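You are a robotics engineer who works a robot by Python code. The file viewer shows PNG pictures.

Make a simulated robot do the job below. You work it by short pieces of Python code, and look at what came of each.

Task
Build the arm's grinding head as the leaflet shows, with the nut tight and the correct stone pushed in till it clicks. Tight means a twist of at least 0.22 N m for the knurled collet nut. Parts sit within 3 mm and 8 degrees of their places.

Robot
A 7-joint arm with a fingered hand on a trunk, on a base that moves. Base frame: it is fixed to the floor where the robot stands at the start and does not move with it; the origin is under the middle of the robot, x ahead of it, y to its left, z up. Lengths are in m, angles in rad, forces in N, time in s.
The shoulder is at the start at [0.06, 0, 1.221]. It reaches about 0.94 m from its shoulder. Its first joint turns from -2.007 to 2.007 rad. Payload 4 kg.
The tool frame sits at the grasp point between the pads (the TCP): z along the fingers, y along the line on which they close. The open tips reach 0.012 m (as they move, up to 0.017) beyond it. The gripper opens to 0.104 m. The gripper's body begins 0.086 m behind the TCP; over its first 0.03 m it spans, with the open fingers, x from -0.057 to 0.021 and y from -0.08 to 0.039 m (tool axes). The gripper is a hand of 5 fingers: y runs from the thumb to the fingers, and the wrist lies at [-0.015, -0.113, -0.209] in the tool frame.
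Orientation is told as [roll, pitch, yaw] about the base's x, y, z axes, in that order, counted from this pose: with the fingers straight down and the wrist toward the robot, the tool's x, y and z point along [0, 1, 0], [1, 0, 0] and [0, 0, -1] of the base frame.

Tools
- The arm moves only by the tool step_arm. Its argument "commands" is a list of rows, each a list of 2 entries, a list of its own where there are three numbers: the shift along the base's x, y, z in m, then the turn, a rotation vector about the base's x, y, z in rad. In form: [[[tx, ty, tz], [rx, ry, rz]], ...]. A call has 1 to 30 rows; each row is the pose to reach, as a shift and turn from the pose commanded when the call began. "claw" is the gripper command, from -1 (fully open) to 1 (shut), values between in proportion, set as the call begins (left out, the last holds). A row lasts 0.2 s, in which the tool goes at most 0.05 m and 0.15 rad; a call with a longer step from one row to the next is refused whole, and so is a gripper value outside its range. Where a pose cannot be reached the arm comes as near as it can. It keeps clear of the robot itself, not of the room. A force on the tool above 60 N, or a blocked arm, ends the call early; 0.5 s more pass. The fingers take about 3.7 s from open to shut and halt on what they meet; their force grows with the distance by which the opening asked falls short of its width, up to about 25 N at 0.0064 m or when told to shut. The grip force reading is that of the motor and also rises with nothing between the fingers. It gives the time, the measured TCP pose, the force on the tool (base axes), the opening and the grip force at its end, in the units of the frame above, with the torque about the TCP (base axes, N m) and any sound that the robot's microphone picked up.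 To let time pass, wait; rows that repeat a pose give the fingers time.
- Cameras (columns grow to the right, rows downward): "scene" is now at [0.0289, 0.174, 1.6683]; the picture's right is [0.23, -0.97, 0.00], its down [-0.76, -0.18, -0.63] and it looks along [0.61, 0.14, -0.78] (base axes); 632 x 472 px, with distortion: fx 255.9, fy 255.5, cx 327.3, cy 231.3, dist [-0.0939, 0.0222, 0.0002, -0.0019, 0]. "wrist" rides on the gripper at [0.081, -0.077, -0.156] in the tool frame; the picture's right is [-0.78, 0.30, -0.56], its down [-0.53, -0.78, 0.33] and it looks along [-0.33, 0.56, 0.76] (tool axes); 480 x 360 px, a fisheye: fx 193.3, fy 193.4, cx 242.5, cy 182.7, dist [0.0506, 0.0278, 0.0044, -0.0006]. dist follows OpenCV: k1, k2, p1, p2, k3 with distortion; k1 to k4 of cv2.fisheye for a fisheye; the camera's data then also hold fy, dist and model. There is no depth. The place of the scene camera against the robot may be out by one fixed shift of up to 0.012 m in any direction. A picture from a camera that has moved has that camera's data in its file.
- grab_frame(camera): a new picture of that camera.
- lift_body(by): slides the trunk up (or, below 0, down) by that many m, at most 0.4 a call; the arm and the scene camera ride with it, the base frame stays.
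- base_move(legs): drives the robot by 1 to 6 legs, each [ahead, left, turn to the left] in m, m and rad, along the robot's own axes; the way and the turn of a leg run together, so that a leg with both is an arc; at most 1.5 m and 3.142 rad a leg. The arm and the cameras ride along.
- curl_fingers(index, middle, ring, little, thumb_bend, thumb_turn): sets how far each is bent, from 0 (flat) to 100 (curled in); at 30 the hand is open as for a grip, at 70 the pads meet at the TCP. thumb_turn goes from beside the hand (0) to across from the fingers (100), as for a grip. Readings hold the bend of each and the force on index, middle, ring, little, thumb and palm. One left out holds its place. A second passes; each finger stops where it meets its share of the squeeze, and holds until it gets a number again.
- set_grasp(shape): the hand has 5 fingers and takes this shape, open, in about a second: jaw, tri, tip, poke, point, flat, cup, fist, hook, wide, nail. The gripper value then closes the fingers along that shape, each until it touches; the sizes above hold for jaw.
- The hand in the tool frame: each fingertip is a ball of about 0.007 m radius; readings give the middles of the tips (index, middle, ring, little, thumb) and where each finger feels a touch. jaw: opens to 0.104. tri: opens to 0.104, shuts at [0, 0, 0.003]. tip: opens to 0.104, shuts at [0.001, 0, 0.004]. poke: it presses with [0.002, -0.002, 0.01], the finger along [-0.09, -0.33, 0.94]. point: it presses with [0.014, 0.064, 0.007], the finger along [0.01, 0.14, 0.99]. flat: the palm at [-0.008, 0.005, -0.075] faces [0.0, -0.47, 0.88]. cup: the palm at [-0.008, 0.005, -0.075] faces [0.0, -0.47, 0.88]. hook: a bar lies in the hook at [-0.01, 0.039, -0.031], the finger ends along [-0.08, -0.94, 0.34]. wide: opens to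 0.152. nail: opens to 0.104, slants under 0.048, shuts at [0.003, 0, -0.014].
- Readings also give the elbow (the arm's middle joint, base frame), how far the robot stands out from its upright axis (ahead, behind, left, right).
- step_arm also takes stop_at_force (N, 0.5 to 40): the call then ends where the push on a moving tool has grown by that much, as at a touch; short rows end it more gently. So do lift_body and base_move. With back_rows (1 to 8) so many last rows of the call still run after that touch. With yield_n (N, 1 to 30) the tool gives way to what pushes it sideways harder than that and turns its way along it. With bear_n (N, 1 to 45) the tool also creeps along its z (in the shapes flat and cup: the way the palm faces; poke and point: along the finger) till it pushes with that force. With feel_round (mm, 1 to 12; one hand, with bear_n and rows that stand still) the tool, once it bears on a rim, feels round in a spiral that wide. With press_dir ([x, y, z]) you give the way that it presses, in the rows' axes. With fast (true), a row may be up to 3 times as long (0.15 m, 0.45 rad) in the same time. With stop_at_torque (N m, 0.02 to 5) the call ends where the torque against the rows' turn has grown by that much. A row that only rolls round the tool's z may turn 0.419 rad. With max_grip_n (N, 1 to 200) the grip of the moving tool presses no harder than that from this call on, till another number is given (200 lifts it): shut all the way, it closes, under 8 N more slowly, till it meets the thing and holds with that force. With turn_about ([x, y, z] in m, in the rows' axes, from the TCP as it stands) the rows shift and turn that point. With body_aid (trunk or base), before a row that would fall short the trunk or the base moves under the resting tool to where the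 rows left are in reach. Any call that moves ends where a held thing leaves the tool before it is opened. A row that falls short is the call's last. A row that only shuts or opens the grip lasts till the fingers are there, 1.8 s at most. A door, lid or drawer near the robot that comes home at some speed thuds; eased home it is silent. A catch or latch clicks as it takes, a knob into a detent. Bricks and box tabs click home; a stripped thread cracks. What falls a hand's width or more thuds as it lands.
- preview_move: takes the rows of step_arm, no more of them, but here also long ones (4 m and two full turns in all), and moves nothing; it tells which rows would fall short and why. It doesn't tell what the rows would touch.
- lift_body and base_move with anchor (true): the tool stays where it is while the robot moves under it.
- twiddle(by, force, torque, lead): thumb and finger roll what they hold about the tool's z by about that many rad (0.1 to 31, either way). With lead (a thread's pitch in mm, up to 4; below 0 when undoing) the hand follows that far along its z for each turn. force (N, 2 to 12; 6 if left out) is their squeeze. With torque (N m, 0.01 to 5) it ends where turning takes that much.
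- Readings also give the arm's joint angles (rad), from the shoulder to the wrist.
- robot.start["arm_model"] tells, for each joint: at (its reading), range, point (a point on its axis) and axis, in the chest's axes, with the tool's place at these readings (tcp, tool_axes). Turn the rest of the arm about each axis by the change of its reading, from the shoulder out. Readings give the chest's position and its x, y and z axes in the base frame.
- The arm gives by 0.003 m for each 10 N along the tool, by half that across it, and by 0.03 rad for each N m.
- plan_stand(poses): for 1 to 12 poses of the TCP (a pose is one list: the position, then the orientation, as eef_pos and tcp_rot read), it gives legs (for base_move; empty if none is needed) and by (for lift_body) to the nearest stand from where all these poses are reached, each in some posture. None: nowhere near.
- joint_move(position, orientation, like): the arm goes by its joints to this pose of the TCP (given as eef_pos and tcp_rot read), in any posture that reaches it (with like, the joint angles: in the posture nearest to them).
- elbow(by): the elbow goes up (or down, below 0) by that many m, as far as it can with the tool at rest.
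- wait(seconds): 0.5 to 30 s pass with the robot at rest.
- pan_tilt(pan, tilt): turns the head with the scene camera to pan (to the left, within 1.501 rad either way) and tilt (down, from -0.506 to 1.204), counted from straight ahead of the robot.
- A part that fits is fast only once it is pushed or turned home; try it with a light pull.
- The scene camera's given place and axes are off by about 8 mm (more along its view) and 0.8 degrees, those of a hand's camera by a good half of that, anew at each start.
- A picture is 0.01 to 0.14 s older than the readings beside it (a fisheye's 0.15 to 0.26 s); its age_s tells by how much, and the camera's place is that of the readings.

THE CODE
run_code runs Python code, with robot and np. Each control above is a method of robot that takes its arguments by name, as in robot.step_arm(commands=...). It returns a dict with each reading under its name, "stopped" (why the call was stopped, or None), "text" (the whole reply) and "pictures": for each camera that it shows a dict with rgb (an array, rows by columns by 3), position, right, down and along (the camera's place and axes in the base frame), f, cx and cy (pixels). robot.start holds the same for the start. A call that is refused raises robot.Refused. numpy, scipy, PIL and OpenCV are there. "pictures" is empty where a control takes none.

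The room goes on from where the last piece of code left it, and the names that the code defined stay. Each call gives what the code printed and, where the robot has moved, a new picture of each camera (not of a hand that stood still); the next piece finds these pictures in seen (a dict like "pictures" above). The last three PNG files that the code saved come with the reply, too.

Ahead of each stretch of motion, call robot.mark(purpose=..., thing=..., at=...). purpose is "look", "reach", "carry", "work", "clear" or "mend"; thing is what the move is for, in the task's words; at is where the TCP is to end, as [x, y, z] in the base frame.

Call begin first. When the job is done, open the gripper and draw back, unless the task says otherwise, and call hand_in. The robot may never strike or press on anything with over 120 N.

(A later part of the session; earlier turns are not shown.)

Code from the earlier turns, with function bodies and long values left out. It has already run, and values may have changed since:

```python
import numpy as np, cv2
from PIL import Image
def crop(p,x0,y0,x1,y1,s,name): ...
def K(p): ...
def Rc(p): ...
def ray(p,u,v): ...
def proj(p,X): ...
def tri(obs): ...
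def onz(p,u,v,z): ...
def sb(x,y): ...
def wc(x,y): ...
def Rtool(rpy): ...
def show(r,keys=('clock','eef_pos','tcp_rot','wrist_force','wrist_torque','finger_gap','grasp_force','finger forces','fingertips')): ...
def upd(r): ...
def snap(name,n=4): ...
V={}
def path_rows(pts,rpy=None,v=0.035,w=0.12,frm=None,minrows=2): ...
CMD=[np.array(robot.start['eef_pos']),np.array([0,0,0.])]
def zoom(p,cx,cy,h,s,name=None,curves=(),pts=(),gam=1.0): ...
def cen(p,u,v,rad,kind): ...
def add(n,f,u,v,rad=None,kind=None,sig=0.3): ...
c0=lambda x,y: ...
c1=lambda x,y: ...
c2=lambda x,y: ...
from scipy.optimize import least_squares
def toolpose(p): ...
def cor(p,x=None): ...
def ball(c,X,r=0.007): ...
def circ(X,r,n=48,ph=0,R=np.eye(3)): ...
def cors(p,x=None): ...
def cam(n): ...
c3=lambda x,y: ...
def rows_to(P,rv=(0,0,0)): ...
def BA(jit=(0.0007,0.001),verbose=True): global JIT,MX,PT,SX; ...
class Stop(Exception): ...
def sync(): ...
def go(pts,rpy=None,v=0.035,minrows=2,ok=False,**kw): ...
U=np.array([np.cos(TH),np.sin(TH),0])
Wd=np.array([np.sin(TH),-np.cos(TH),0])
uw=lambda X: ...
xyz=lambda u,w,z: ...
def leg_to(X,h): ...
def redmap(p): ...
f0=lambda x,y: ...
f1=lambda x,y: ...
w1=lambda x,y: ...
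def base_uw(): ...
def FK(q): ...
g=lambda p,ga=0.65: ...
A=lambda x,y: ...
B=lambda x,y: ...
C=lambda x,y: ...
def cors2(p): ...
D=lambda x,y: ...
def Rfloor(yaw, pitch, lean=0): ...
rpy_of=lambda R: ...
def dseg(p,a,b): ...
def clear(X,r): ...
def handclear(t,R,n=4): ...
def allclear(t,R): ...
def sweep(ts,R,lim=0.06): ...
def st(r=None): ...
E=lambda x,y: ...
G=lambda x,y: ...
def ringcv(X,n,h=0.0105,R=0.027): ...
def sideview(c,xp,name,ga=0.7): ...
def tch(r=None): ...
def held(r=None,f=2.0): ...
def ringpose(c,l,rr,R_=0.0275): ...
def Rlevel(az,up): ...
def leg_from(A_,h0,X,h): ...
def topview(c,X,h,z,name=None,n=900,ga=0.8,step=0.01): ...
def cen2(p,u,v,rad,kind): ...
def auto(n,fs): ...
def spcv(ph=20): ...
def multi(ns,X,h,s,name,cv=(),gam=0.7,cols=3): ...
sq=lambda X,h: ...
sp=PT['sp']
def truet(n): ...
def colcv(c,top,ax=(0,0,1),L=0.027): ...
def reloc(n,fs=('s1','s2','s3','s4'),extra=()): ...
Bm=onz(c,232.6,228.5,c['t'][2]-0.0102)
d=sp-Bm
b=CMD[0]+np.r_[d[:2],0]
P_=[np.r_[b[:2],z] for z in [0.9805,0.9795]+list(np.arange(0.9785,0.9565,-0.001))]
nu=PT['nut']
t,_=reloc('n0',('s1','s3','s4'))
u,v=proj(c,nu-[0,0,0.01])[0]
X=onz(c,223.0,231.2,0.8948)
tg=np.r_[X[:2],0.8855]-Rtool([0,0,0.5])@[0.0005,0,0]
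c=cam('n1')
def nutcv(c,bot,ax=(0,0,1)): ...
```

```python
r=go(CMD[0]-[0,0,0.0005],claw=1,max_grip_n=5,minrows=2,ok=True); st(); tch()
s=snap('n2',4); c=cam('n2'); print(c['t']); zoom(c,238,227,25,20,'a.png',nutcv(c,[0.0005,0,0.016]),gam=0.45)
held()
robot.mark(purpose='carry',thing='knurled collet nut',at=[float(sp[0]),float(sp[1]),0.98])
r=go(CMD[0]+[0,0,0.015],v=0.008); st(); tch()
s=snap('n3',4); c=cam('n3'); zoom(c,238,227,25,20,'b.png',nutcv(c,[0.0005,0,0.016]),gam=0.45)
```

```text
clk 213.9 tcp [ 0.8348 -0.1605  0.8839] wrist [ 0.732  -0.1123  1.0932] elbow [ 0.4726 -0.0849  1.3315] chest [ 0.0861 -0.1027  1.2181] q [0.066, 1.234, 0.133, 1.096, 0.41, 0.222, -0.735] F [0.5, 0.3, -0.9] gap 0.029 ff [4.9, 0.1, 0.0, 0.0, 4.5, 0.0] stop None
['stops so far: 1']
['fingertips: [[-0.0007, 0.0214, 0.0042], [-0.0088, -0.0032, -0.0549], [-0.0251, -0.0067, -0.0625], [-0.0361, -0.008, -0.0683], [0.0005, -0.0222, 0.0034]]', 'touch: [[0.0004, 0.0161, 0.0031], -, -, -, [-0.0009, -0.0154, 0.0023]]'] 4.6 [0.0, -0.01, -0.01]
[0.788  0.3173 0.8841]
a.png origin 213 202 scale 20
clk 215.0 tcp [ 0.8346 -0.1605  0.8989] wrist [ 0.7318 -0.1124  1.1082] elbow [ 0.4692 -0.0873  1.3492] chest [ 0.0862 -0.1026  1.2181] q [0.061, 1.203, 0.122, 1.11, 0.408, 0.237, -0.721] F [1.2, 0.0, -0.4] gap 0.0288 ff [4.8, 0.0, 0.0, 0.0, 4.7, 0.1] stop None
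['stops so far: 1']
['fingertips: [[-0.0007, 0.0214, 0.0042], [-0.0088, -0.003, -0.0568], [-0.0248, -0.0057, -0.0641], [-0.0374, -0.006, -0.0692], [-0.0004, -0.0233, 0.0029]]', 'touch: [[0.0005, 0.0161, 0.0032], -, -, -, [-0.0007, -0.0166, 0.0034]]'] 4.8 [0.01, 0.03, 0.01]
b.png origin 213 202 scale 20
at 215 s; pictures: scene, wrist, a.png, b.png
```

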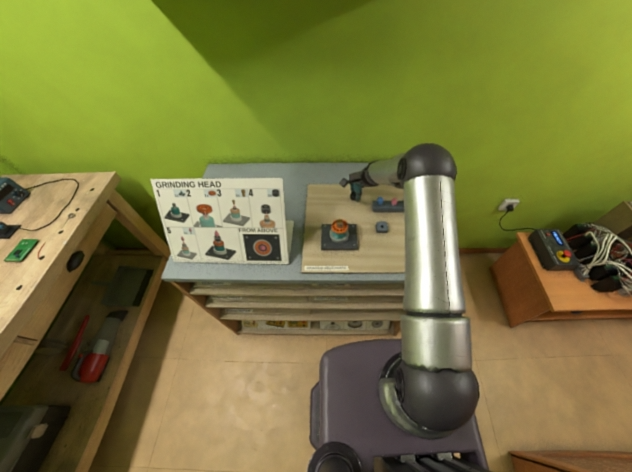

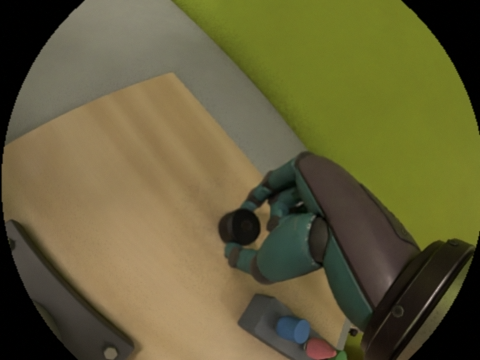

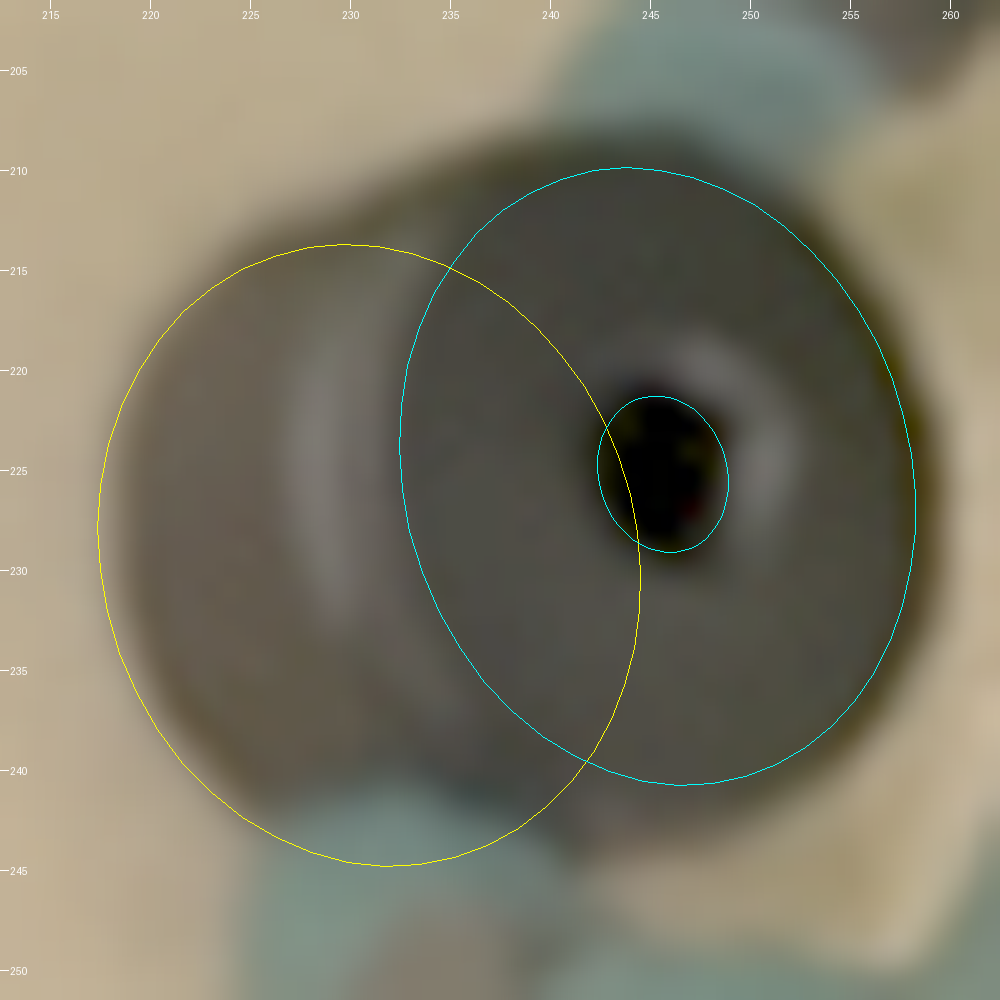

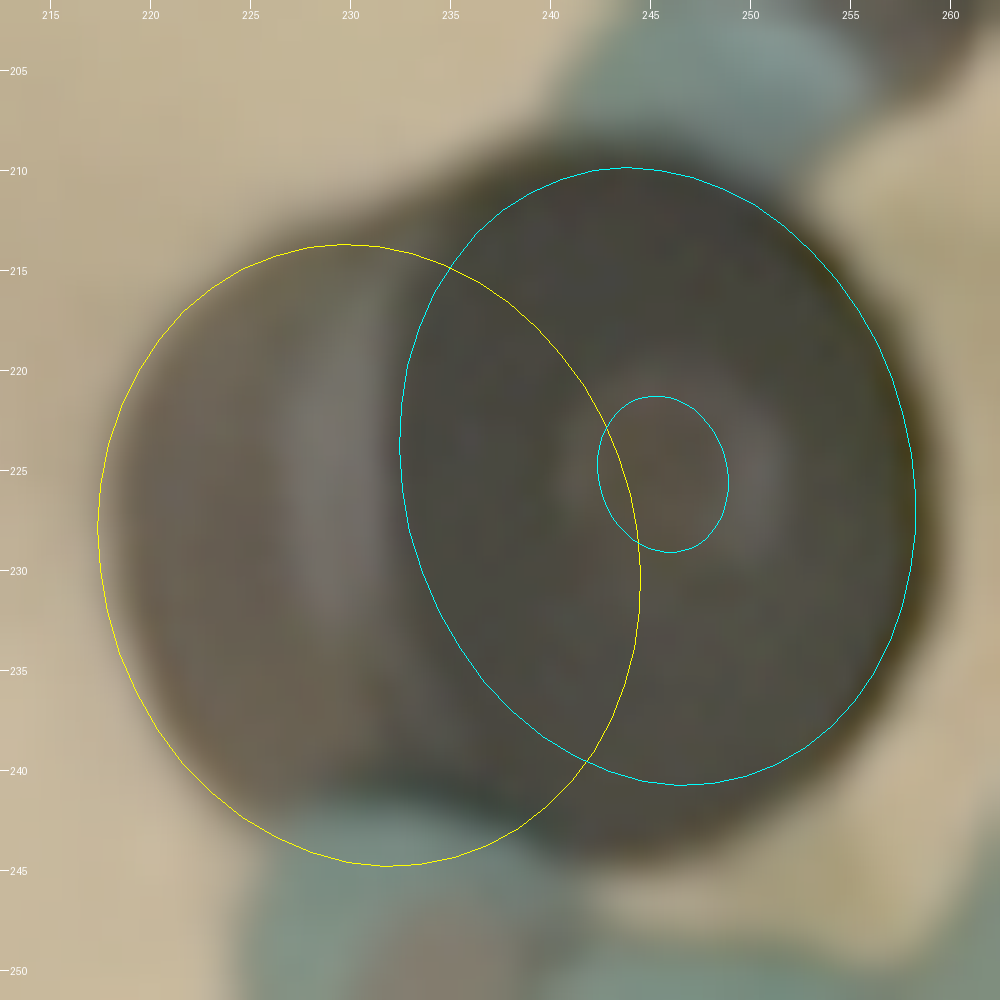

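```python
tg=np.r_[sp[:2],0.9955]
r=go([np.r_[CMD[0][:2],1.02],np.r_[tg[:2],1.02],tg],[0,0,0.5],v=0.022); st(); tch(); print([l for l in r['text'].split('\n') if 'allow' in l])
s=snap('n4',4); t,Rt=reloc('n4',('s1','s2','s4')); print(t,tg,rpy_of(Rt)); c=cam('n4'); c['t'],c['Rt']=t,Rt
zoom(c,232,227,32,16,'a.png',nutcv(c,[0.0003,0,0.0145])+[(circ(sp,0.01),'red'),(circ(np.r_[sp[:2],0.946],0.028),'red')],gam=0.55)
```

```text
clk 219.5 tcp [ 0.6483 -0.2274  0.9962] wrist [ 0.5459 -0.1794  1.2057] elbow [ 0.3585 -0.109   1.4927] chest [ 0.0851 -0.102   1.2183] q [-0.009, 0.658, 0.202, 1.902, 0.452, -0.054, -0.63] F [0.1, -0.3, -1.9] gap 0.0268 ff [4.4, 0.0, 0.1, 0.0, 4.4, 0.1] stop None
['stops so far: 1']
['fingertips: [[-0.0007, 0.0214, 0.0042], [-0.0088, -0.003, -0.0568], [-0.0243, -0.0048, -0.0635], [-0.0374, -0.006, -0.0692], [-0.0003, -0.0221, 0.0025]]', 'touch: [[-0.0002, 0.0168, 0.0042], -, -, -, [0.0004, -0.0158, 0.0024]]'] 4.9 [-0.01, 0.0, -0.01]
["joints allow a turn about the tool's z of: [3.491, -3.491]"]
reloc n4 3 [ 0.0001  0.0004  0.0005  0.0001 -0.0001 -0.0002] 2.5
[0.5917 0.346  0.9953] [0.5915 0.3466 0.9955] [-0.0018  0.0029  0.502 ]
a.png origin 200 195 scale 16
at 220 s; pictures: scene, wrist, a.png
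```

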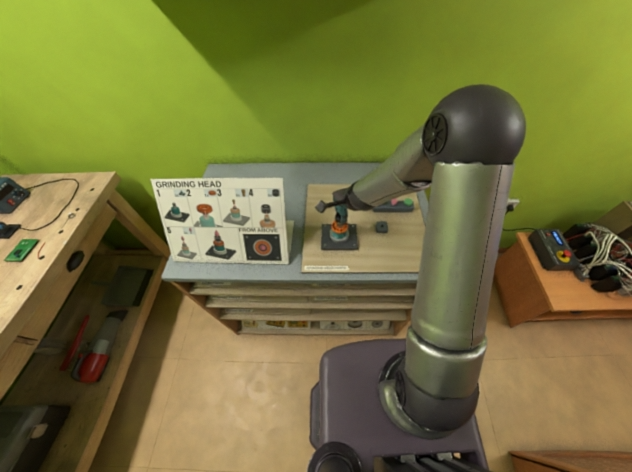

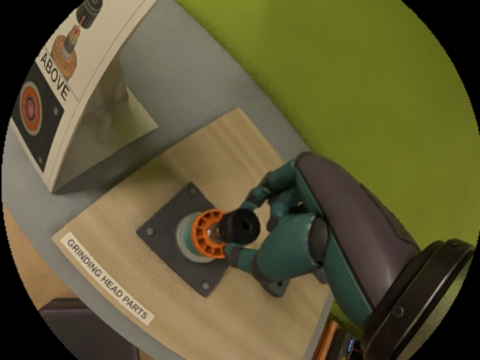

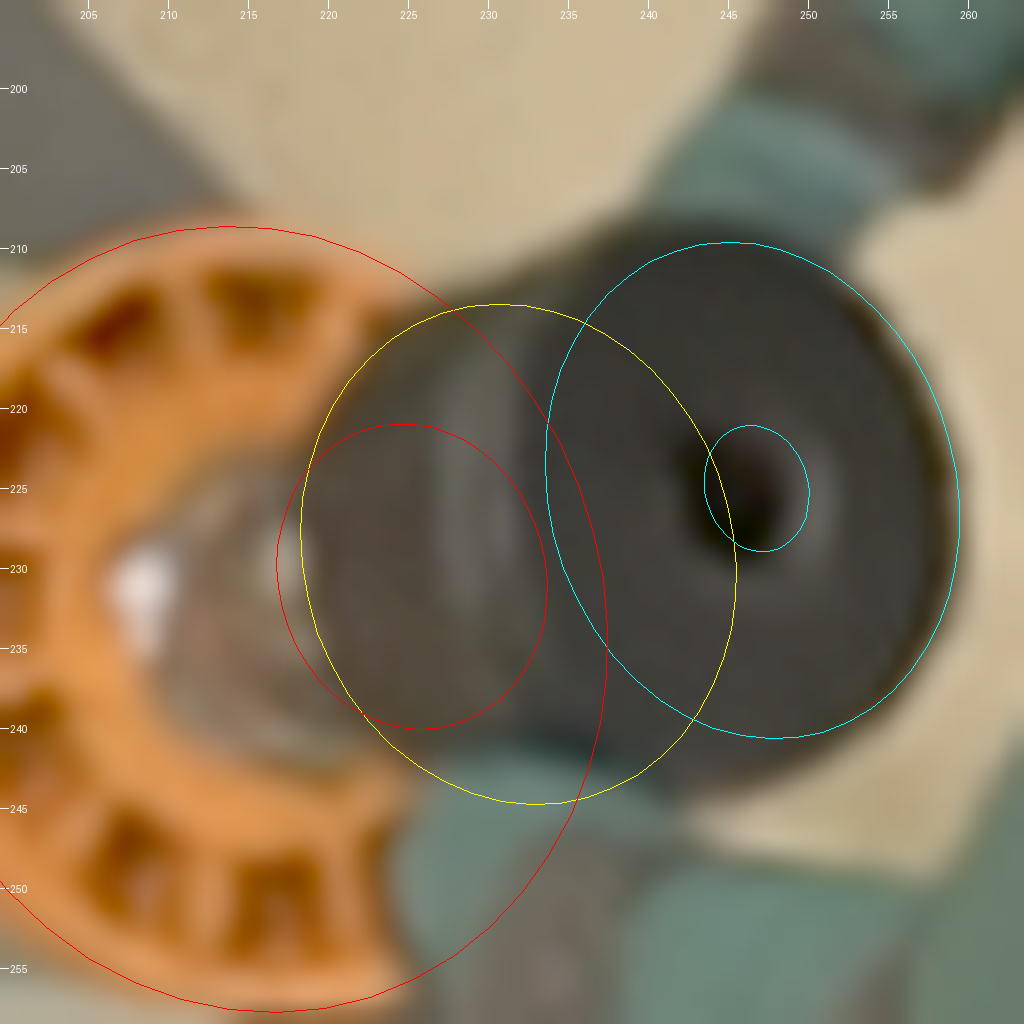

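```python
b=CMD[0]+[-0.0002,0.0004,0]
P_=[np.r_[b[:2],z] for z in [0.9935,0.991,0.9885,0.986,0.9845]+list(np.arange(0.9835,0.9695,-0.001))]
r=upd(robot.step_arm(commands=rows_to(P_),stop_at_force=2.5)); print(r['text']); sync()
s=snap('n5',4); t,Rt=reloc('n5',('s1','s2','s4')); print(t,rpy_of(Rt)); c=cam('n5'); c['t'],c['Rt']=t,Rt
zoom(c,232,227,32,16,'a.png',nutcv(c,[0.0003,0,0.0145])+[(circ(sp,0.01),'red'),(circ(np.r_[sp[:2],0.946],0.028),'red')],gam=0.55)
```

```text
clock: 222.7
eef_pos: [0.5929, 0.3464, 0.9794]
tcp_rot: [-0.001, 0.002, 0.501]
wrist_force: [-0.8, 0.6, 0.2]
wrist_torque: [0.02, -0.01, -0.05]
finger_gap: 0.0275
grasp_force: 4.8
shape: tip
bend: [58.0, 100.0, 100.0, 100.0, 59.0, 100.0]
finger forces: [4.6, 0.1, 0.1, 0.1, 4.6, 0.1]
fingertips: [[-0.0007, 0.0214, 0.0042], [-0.0088, -0.003, -0.0568], [-0.0243, -0.0048, -0.0635], [-0.0374, -0.006, -0.0692], [0.0009, -0.023, 0.0028]]
touch: [[-0.0002, 0.0158, 0.0039], -, -, -, [0.0, -0.0168, 0.0028]]
joint angles: [0.016, 0.705, 0.232, 1.899, 0.433, -0.098, -0.63]
elbow: [0.344, 0.1704, 1.483]
joints allow a turn about the tool's z of: [3.491, -3.491]
trunk travel left (down, up): [-0.798, 0.192]
robot x, y, heading: [0.0643, 0.12, 0.206]
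stands out: [0.613, 0.276, 0.276, 0.276]
chest position: [0.0638, 0.1164, 1.2183]
chest axes: [[0.9793, 0.2025, -0.0015], [-0.2025, 0.9793, -0.0008], [0.0013, 0.0011, 1.0]]
head pan, tilt: [-0.002, 0.949]
stops so far: 1
stopped in row 14: the force on the tool changed by as much as was asked; the commanded pose now lies on the row's line, as far along as the tool got
reloc n5 3 [ 0.0001 -0.0002  0.0001  0.     -0.0001 -0.0001] 0.3
[0.5916 0.3461 0.9786] [-0.0022  0.0005  0.5023]
a.png origin 200 195 scale 16
at 223 s; pictures: scene, wrist, a.png
```

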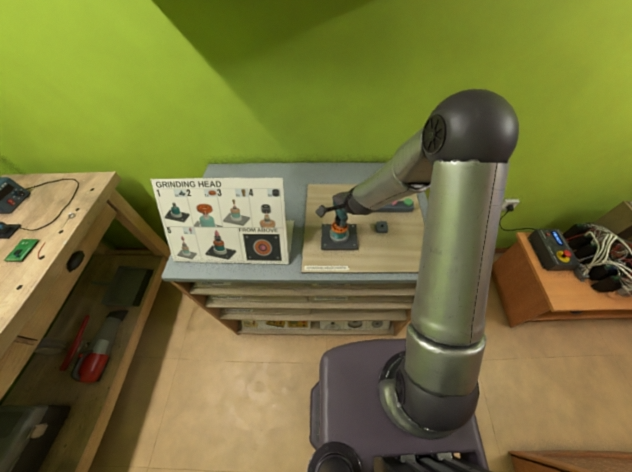

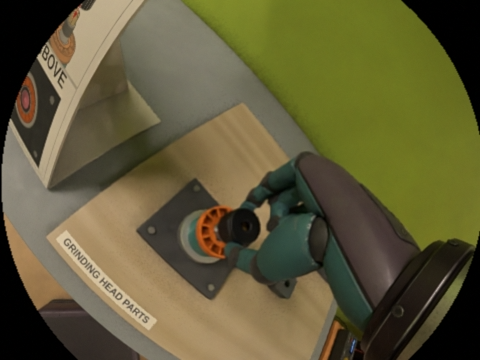

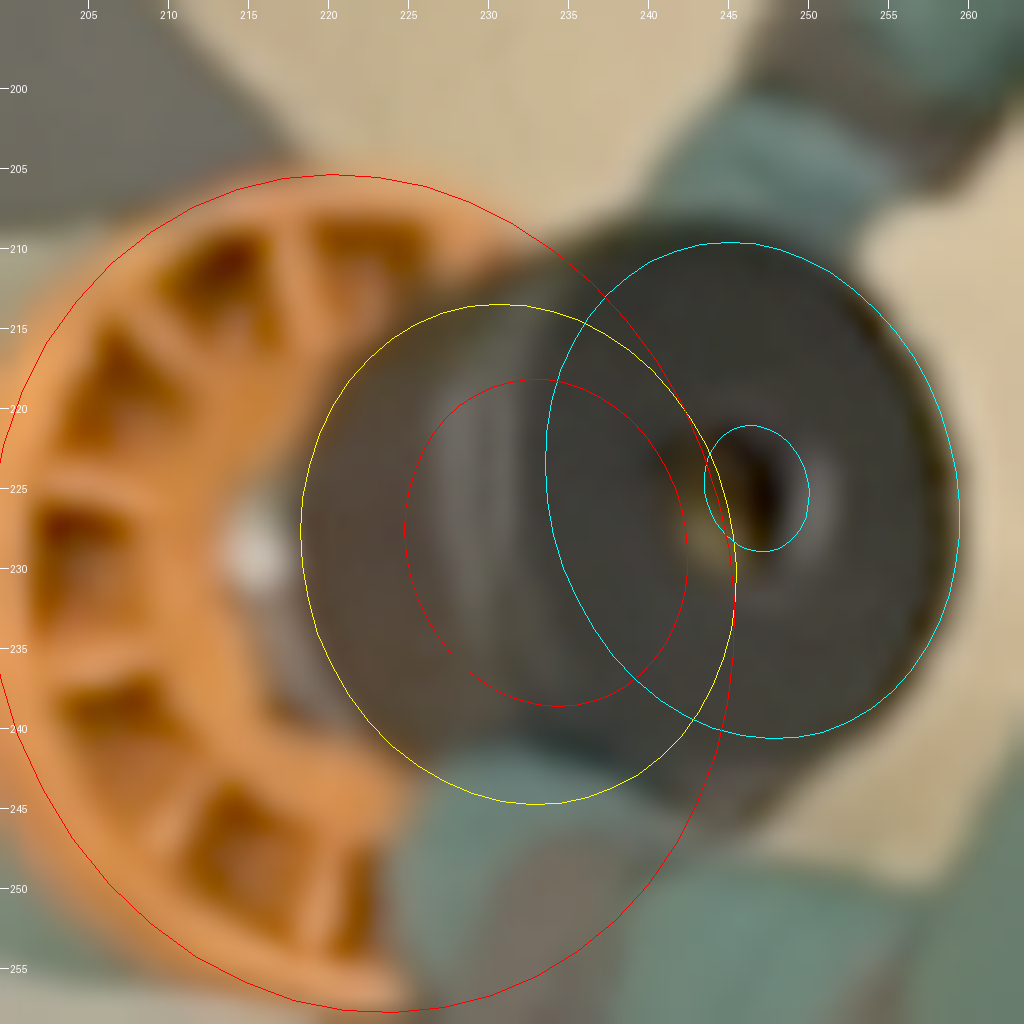

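```python
robot.mark(purpose='work',thing='knurled collet nut',at=[float(sp[0]),float(sp[1]),0.973])
r=upd(robot.twiddle(by=6.3,force=5,torque=0.3,lead=1.5)); print(r['text']); sync()
def nutlook(n,name='a.png'):
    s=snap(n,4); t,Rt=reloc(n,('s1','s2','s4')); print(t,rpy_of(Rt)); c=cam(n); c['t'],c['Rt']=t,Rt
    zoom(c,232,227,32,16,name,nutcv(c,Rt.T@(np.r_[sp[:2],t[2]-0.0145]-t))+[(circ(np.r_[sp[:2],0.946],0.028),'red')],gam=0.55); return c
c=nutlook('n6')
```

```text
clock: 241.3
eef_pos: [0.5926, 0.3477, 0.9776]
tcp_rot: [-0.003, 0.0, 0.503]
wrist_force: [0.7, -0.2, -0.7]
wrist_torque: [0.01, -0.01, 0.02]
finger_gap: 0.0344
grasp_force: 0.1
shape: tip
bend: [55.0, 95.0, 96.0, 97.0, 59.0, 100.0]
finger forces: [0.0, 0.0, 0.0, 0.0, 0.0, 0.0]
fingertips: [[0.0061, 0.0255, 0.0047], [-0.0085, -0.0031, -0.0503], [-0.0252, -0.0064, -0.0574], [-0.037, -0.0072, -0.0625], [-0.0061, -0.0252, 0.0034]]
joint angles: [0.016, 0.709, 0.236, 1.899, 0.431, -0.103, -0.63]
elbow: [0.346, 0.1705, 1.4819]
trunk travel left (down, up): [-0.798, 0.192]
robot x, y, heading: [0.0643, 0.12, 0.206]
stands out: [0.613, 0.276, 0.276, 0.276]
chest position: [0.0638, 0.1164, 1.2183]
chest axes: [[0.9793, 0.2025, -0.0016], [-0.2025, 0.9793, -0.0008], [0.0014, 0.0011, 1.0]]
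head pan, tilt: [-0.002, 0.949]
stops so far: 1
fingers rolled: 6.266
strokes: 9
reloc n6 3 [ 0.0005 -0.0004  0.0003 -0.     -0.0002  0.0001] 0.5
[0.5913 0.346  0.9776] [-0.0009 -0.0008  0.5043]
a.png origin 200 195 scale 16
at 241 s; pictures: scene, wrist, a.png
```

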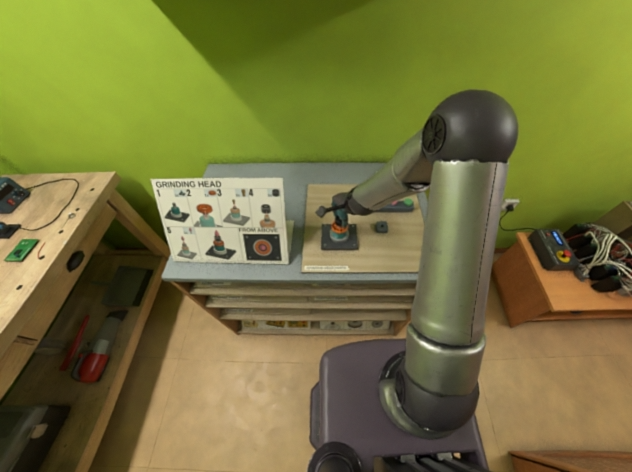

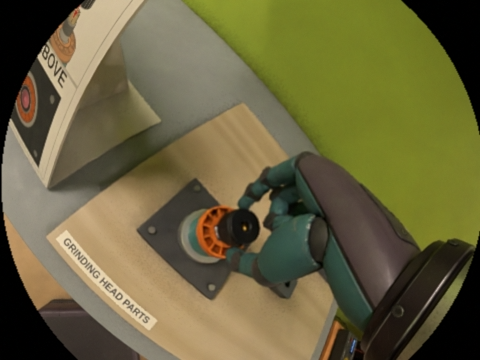

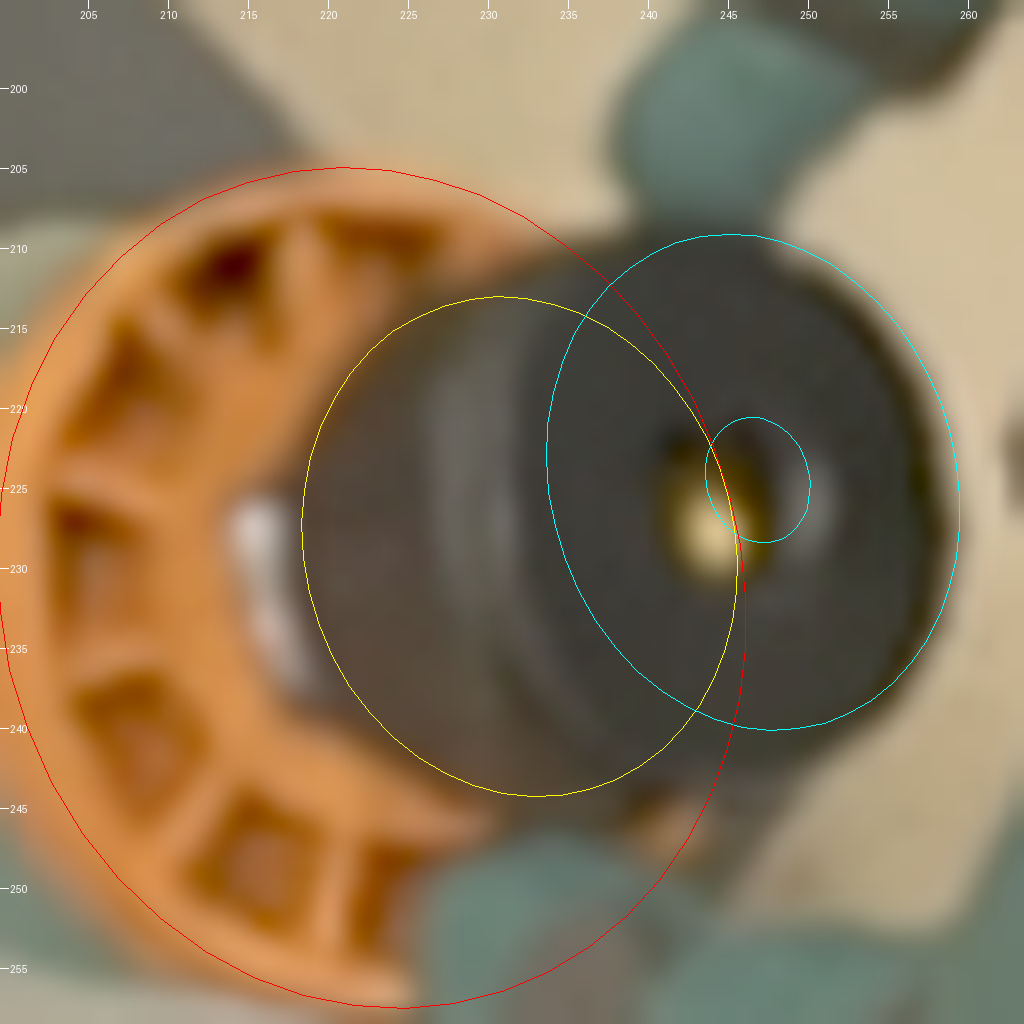

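```python
r=upd(robot.step_arm(commands=[[[0,0,-0.0008],[0,0,0]]],max_grip_n=200)); st()
r=upd(robot.twiddle(by=20,force=6,torque=0.3,lead=2.0)); print(r['text']); sync()
c=nutlook('n7')
```

```text
clk 241.7 tcp [ 0.6483 -0.2275  0.9773] wrist [ 0.545  -0.1793  1.1863] elbow [ 0.3723 -0.101   1.4819] chest [ 0.085  -0.102   1.2183] q [0.017, 0.71, 0.236, 1.901, 0.431, -0.103, -0.63] F [-0.6, 0.2, -0.3] gap 0.0348 ff [0.0, 0.1, 0.0, 0.1, 0.1, 0.1] stop None
['stops so far: 1']
clock: 319.6
eef_pos: [0.5777, 0.3573, 0.9719]
tcp_rot: [0.016, -0.001, 0.802]
wrist_force: [-0.5, 0.0, -0.1]
mean force: [-1.19, 0.85, 0.37]
wrist_torque: [-0.01, -0.02, -0.01]
finger_gap: 0.0373
grasp_force: 0.0
shape: tip
bend: [56.0, 93.0, 95.0, 96.0, 56.0, 100.0]
finger forces: [0.0, 0.0, 0.0, 0.1, 0.1, 0.1]
fingertips: [[0.0004, 0.025, 0.0039], [-0.0096, -0.0046, -0.0476], [-0.0251, -0.0069, -0.0554], [-0.0356, -0.0091, -0.062], [0.0005, -0.0257, 0.0026]]
joint angles: [0.293, 0.796, 0.527, 1.883, 0.192, -0.017, -0.799]
elbow: [0.3683, 0.106, 1.4648]
trunk travel left (down, up): [-0.798, 0.192]
robot x, y, heading: [0.0644, 0.1199, 0.206]
stands out: [0.607, 0.276, 0.276, 0.276]
chest position: [0.064, 0.1161, 1.2183]
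chest axes: [[0.9793, 0.2023, -0.0016], [-0.2023, 0.9793, -0.0006], [0.0015, 0.0009, 1.0]]
head pan, tilt: [-0.002, 0.949]
stops so far: 1
fingers rolled: 17.436
strokes: 24
reloc n7 3 [-0.0011 -0.0009  0.0003 -0.0004 -0.     -0.0001] 6.7
[0.5759 0.3557 0.9718] [ 0.0153 -0.0009  0.8043]
a.png origin 200 195 scale 16
at 320 s; pictures: scene, wrist, a.png
```

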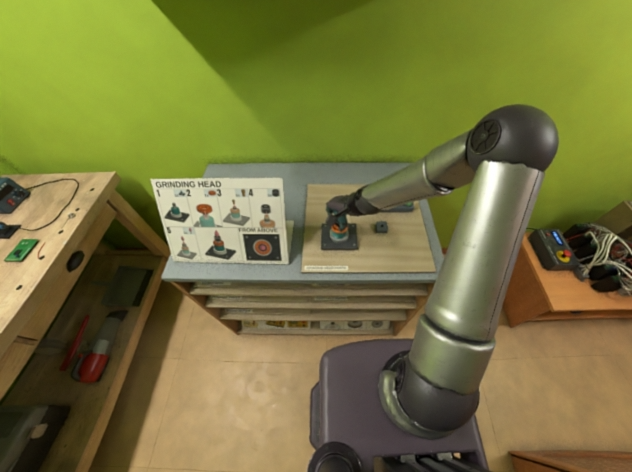

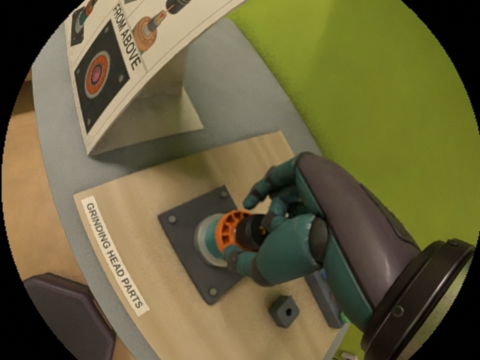

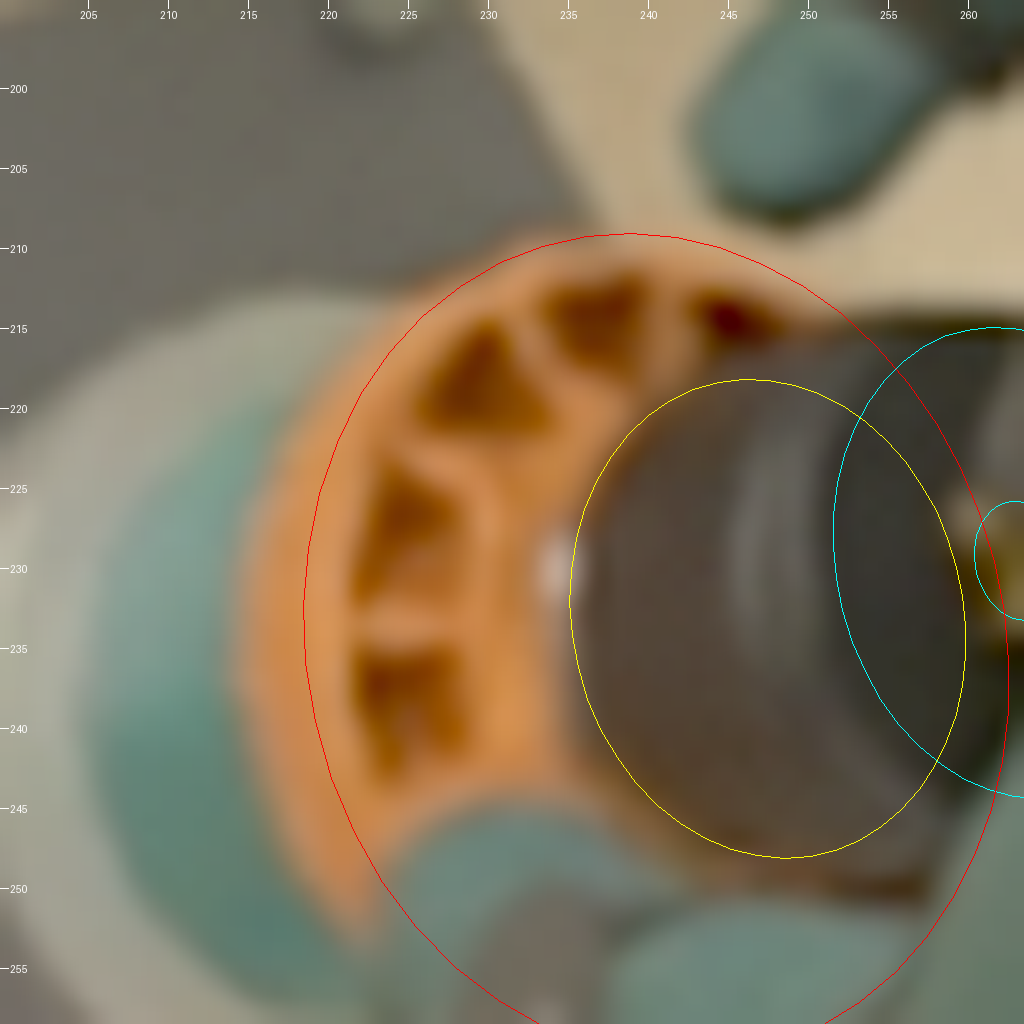

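```python
CMD[0]=c['t'].copy(); CMD[1]=rpy_of(c['Rt'])
robot.mark(purpose='reach',thing='knurled collet nut',at=[float(sp[0]),float(sp[1]),0.971])
r=go([CMD[0]+[0,0,0.02],np.r_[sp[:2],0.998]],[0,0,0.9],v=0.02,claw=-0.3); st()
r=upd(robot.set_grasp(shape='tri'))
r=go(np.r_[sp[:2],0.9705],[0,0,0.9],claw=0.22,minrows=11); st(); tch()
c=nutlook('n8'); print(c['Rt'].T@(sp-c['t']))
```

```text
clk 321.2 tcp [ 0.6483 -0.2274  0.9982] wrist [ 0.5719 -0.1431  1.2073] elbow [ 0.3728 -0.0145  1.469 ] chest [ 0.0851 -0.1016  1.2183] q [0.37, 0.771, 0.585, 1.827, 0.136, 0.12, -0.859] F [-0.9, 0.0, -0.4] gap 0.0645 ff [0.0, 0.0, 0.0, 0.0, 0.0, 0.0] stop None
['stops so far: 1']
clk 325.5 tcp [ 0.6494 -0.2291  0.9706] wrist [ 0.573  -0.1448  1.1797] elbow [ 0.3881 -0.0115  1.4519] chest [ 0.0851 -0.1016  1.2183] q [0.361, 0.841, 0.576, 1.822, 0.117, 0.063, -0.873] F [-0.2, 0.0, -0.4] gap 0.0409 ff [0.0, 0.0, 0.0, 0.0, 0.0, 0.0] stop None
['stops so far: 1']
['fingertips: [[0.0092, 0.0266, 0.0039], [-0.0092, 0.0275, 0.0037], [-0.0251, -0.0069, -0.0554], [-0.0369, -0.0081, -0.0621], [0.0, -0.0282, 0.0038]]'] 0.1 [0.01, 0.0, -0.01]
reloc n8 3 [ 0.001  -0.0001  0.0002  0.0001 -0.0002  0.0001] 0.9
[0.5912 0.3474 0.9703] [-0.0016 -0.0014  0.8979]
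a.png origin 200 195 scale 16
[-0.0008 -0.0005  0.0033]
at 326 s; pictures: scene, wrist, a.png
```

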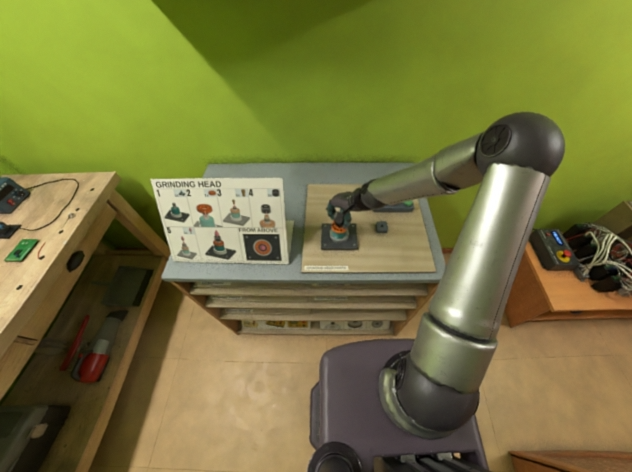

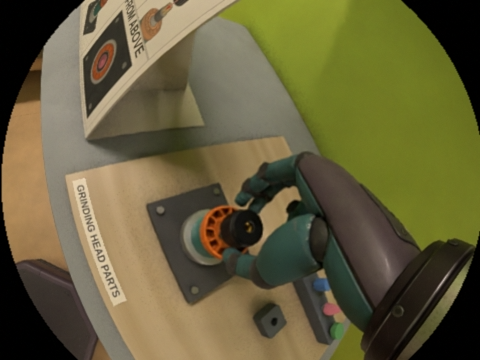

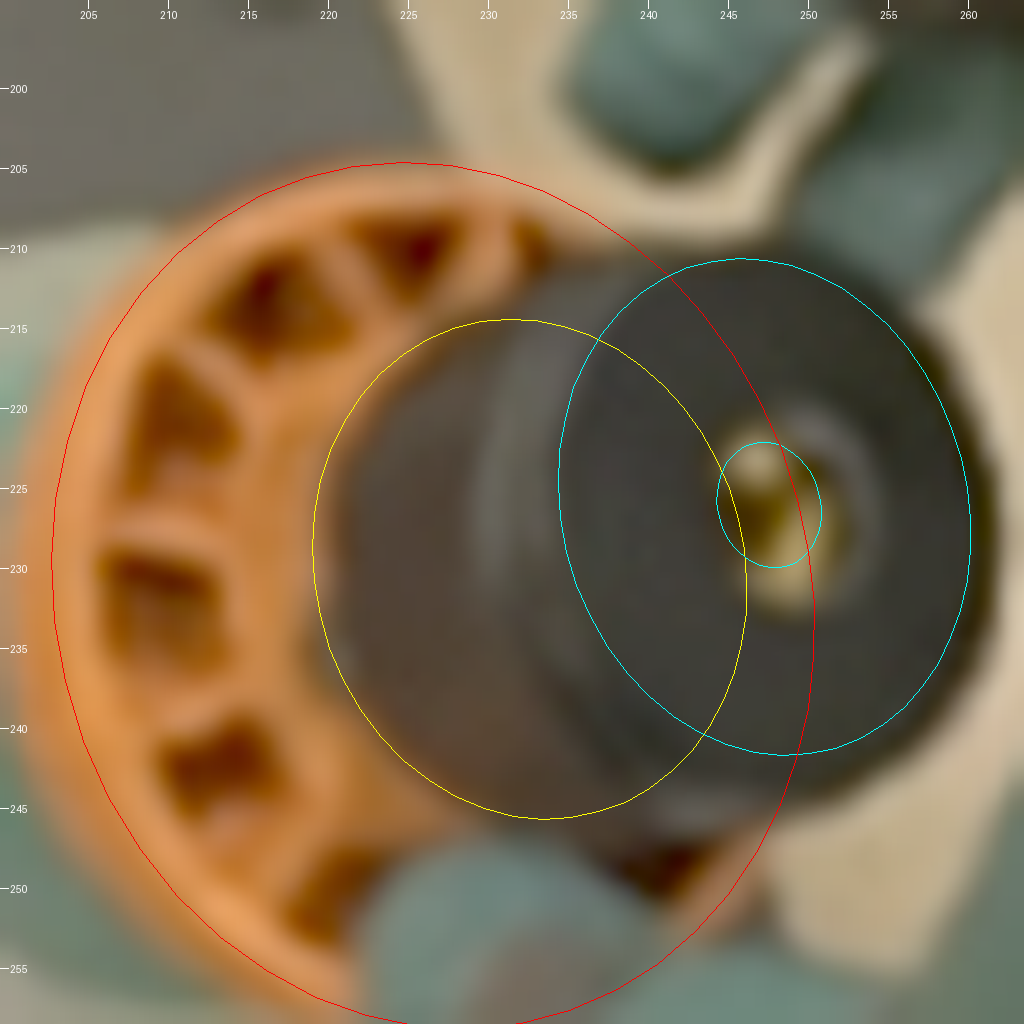

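```python
r=go(CMD[0]+c['Rt']@[-0.0008,-0.0008,-0.001],claw=1,max_grip_n=200,minrows=6,ok=True); st(); tch(); held(f=8)
rows=[[[0,0,0],[0,0,-0.025*k]] for k in range(1,21)]
r=upd(robot.step_arm(commands=rows,stop_at_torque=0.26)); print(r['text']); sync()
c=nutlook('n9')
```

```text
clk 327.9 tcp [ 0.6487 -0.2286  0.972 ] wrist [ 0.5724 -0.1442  1.1811] elbow [ 0.3881 -0.0115  1.4519] chest [ 0.0849 -0.1017  1.2183] q [0.363, 0.841, 0.576, 1.82, 0.117, 0.066, -0.873] F [-3.7, 0.1, -1.2] gap 0.0226 ff [11.9, 9.6, 0.1, 0.0, 24.6, 0.0] stop None
['stops so far: 1']
['fingertips: [[0.0096, 0.0188, 0.0044], [-0.0099, 0.0193, 0.0041], [-0.0248, -0.0046, -0.0647], [-0.0374, -0.0044, -0.0699], [0.0012, -0.0215, 0.0031]]', 'touch: [[0.0081, 0.0137, 0.0039], [-0.0086, 0.0153, 0.0034], -, -, [0.0003, -0.017, 0.0032]]'] 25.4 [0.02, -0.01, -0.03]
clock: 331.2
eef_pos: [0.5909, 0.3496, 0.9706]
tcp_rot: [0.0, -0.001, 0.664]
wrist_force: [-1.3, 0.8, -0.1]
wrist_torque: [0.04, -0.03, 0.26]
finger_gap: 0.0215
grasp_force: 25.8
shape: tri
bend: [63.0, 61.0, 100.0, 100.0, 59.0, 100.0]
finger forces: [13.5, 11.3, 0.0, 0.0, 23.7, 0.0]
fingertips: [[0.0106, 0.0176, 0.004], [-0.0099, 0.0193, 0.0041], [-0.0258, -0.0042, -0.0656], [-0.0373, -0.006, -0.0708], [-0.0027, -0.0209, 0.0029]]
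touch: [[0.0068, 0.0136, 0.0043], [-0.008, 0.0151, 0.0045], -, -, [-0.0031, -0.0169, 0.0032]]
joint angles: [0.185, 0.766, 0.403, 1.878, 0.271, -0.07, -0.709]
elbow: [0.3618, 0.1349, 1.4692]
joints allow a turn about the tool's z of: [0.524, -3.316]
trunk travel left (down, up): [-0.798, 0.192]
robot x, y, heading: [0.0644, 0.12, 0.206]
stands out: [0.625, 0.276, 0.276, 0.276]
chest position: [0.064, 0.1162, 1.2183]
chest axes: [[0.9793, 0.2023, -0.0017], [-0.2023, 0.9793, -0.0007], [0.0015, 0.001, 1.0]]
head pan, tilt: [-0.002, 0.949]
stops so far: 1
stopped in row 11: the torque grew by the amount asked; the commanded pose is now the measured one
reloc n9 3 [ 0.0006 -0.0018  0.0005 -0.0002 -0.0003 -0.    ] 2.0
[0.5896 0.3487 0.9704] [ 0.0007 -0.0036  0.6641]
a.png origin 200 195 scale 16
at 331 s; pictures: scene, wrist, a.png
```

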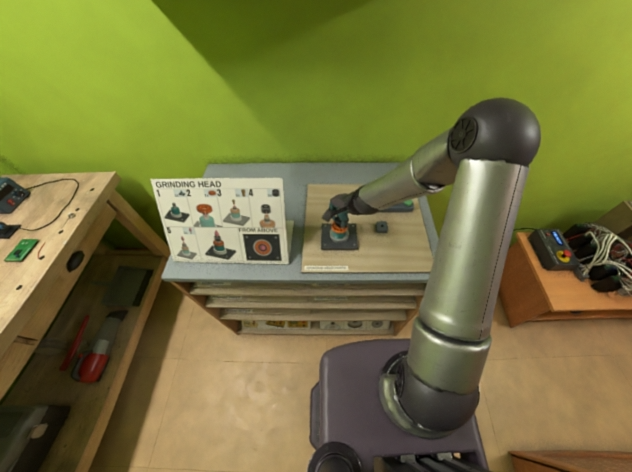

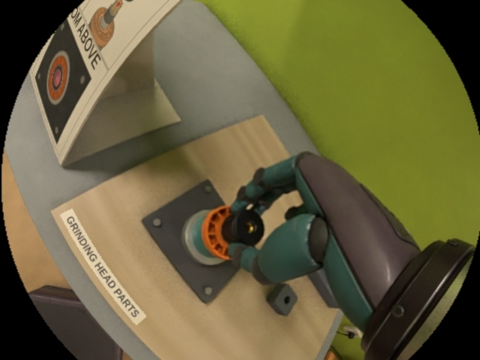

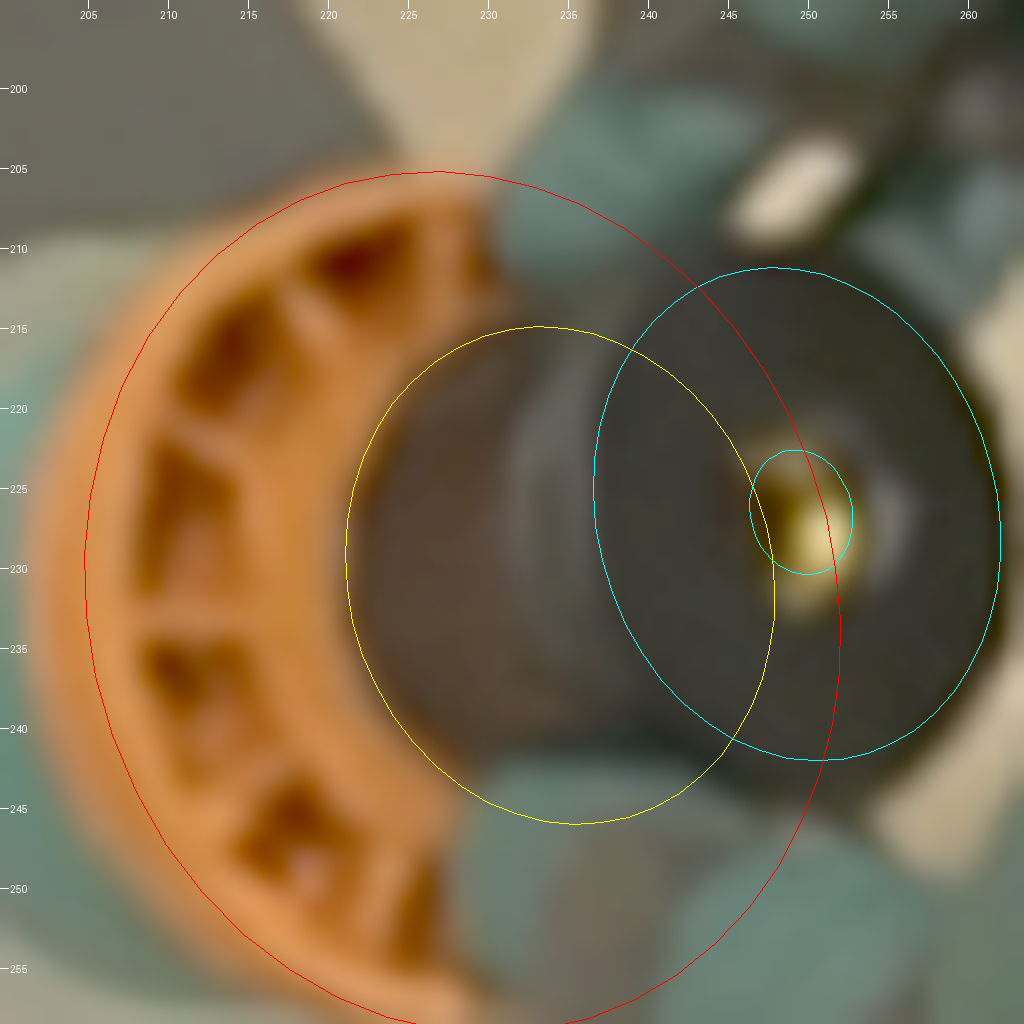

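```python
rows=[[[0,0,0],[0,0,-0.015*k]] for k in range(1,5)]
r=upd(robot.step_arm(commands=rows)); st(); tch(); print(r['tcp_rot'])
tq=[r['wrist_torque']]
for i in range(2):
    r=upd(robot.wait(seconds=0.5)); tq.append(r['wrist_torque'])
print(tq,r.get('mean force')); print(r['text'][-300:]); sync()
```

```text
clk 332.4 tcp [ 0.6477 -0.2301  0.9714] wrist [ 0.5509 -0.1702  1.1805] elbow [ 0.3842 -0.0719  1.4724] chest [ 0.0851 -0.1023  1.2183] q [0.136, 0.752, 0.356, 1.887, 0.314, -0.087, -0.675] F [-1.0, 1.9, 0.7] gap 0.0217 ff [18.4, 12.6, 0.0, 0.1, 24.1, 0.0] stop None
['stops so far: 1']
['fingertips: [[0.0069, 0.0171, 0.0044], [-0.0099, 0.0193, 0.0041], [-0.0258, -0.0042, -0.0656], [-0.0373, -0.006, -0.0708], [-0.0019, -0.0205, 0.0027]]', 'touch: [[0.005, 0.0137, 0.0042], [-0.0078, 0.0152, 0.0043], -, -, [-0.0013, -0.0177, 0.0029]]'] 24.8 [0.07, 0.02, 0.41]
[0.002, 0.001, 0.612]
[[0.07, 0.02, 0.41], [0.03, 0.0, 0.39], [0.03, -0.01, 0.41]] [-0.75, 2.5, 0.43]
vel left (down, up): [-0.798, 0.192]
robot x, y, heading: [0.0644, 0.12, 0.206]
stands out: [0.625, 0.276, 0.276, 0.276]
chest position: [0.0639, 0.1167, 1.2183]
chest axes: [[0.9793, 0.2025, -0.0017], [-0.2025, 0.9793, -0.0011], [0.0014, 0.0014, 1.0]]
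head pan, tilt: [-0.002, 0.949]
stops so far: 1
at 333 s; pictures: scene, wrist
```

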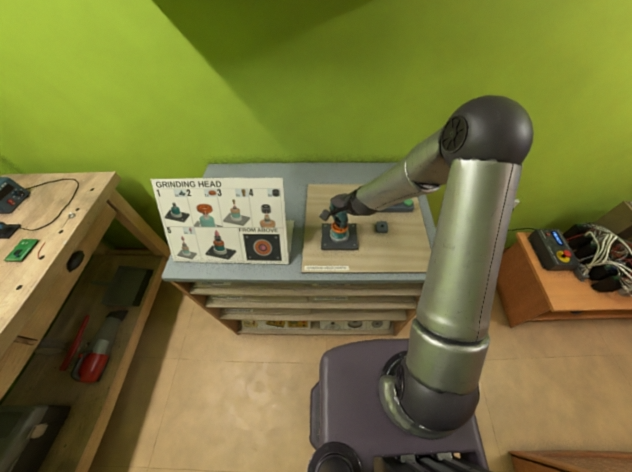

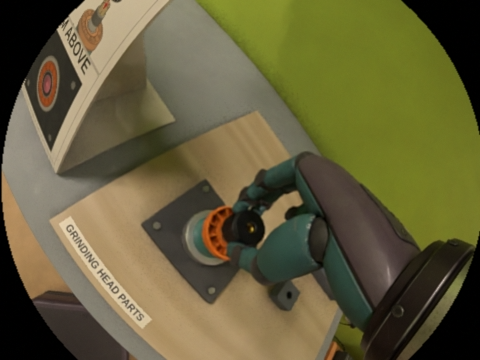

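```python
def maskpink(n,h=22):
    c=cam(n); u,v=proj(c,PT['pk'])[0]; x0,y0=int(u-h),int(v-h); a=c['rgb'][y0:y0+2*h,x0:x0+2*h].astype(np.float32)
    a=cv2.resize(a,None,fx=6,fy=6,interpolation=cv2.INTER_CUBIC); gg=a[...,0]-a[...,1]+0.5*(a[...,2]-a[...,1]); th=0.5*(np.percentile(gg,97)+np.median(gg))
    cs_,_=cv2.findContours((gg>th).astype(np.uint8),cv2.RETR_EXTERNAL,cv2.CHAIN_APPROX_NONE); k=max(cs_,key=cv2.contourArea)[:,0]
    return (k+.5)/6-.5+[x0,y0]
ns=['v2','v3','v4','h0','h1','n0']; CN={n:maskpink(n) for n in ns}; an=np.linspace(0,2*np.pi,24,endpoint=False); Dn=np.c_[np.cos(an),np.sin(an)]
def stone(x): return [circ([x[0],x[1],x[2]],x[5],36),circ([x[0],x[1],x[3]],x[5],36),circ([x[0],x[1],x[4]],x[6],36)]
CM={n:cam(n) for n in ns}
def res(x): return np.concatenate([(proj(CM[n],np.vstack(stone(x)))@Dn.T).max(0)-(CN[n]@Dn.T).max(0) for n in ns])
so=least_squares(res,[0.767,0.161,0.908,0.916,0.935,0.01,0.003],x_scale=0.001); pk=so.x; print(pk,np.std(so.fun),uw(pk[:3]))
multi(ns,PT['pk']-[0,0,0.005],22,10,'a.png',[(k,'cyan') for k in stone(pk)]+[(np.array([np.r_[pk[:2],z]+a*U+b*Wd for a,b in [(-.015,-.04),(-.015,.04),(.015,.04),(.015,-.04),(-.015,-.04)]]),'white') for z in(0.902,)])
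im=Image.fromarray(V['g0']['scene']['rgb']).crop((160,222,240,266)).resize((80*14,44*14),Image.LANCZOS); im.save('b.png')
c=cam('n2'); zoom(c,300,332,28,16,'c.png',gam=0.6)
```

```text
[0.7682 0.1613 0.9069 0.9182 0.9339 0.0101 0.003 ] 0.2191463941304582 [ 0.7849 -0.011   0.9069]
c.png origin 272 304 scale 16
at 333 s; pictures: a.png, b.png, c.png
```

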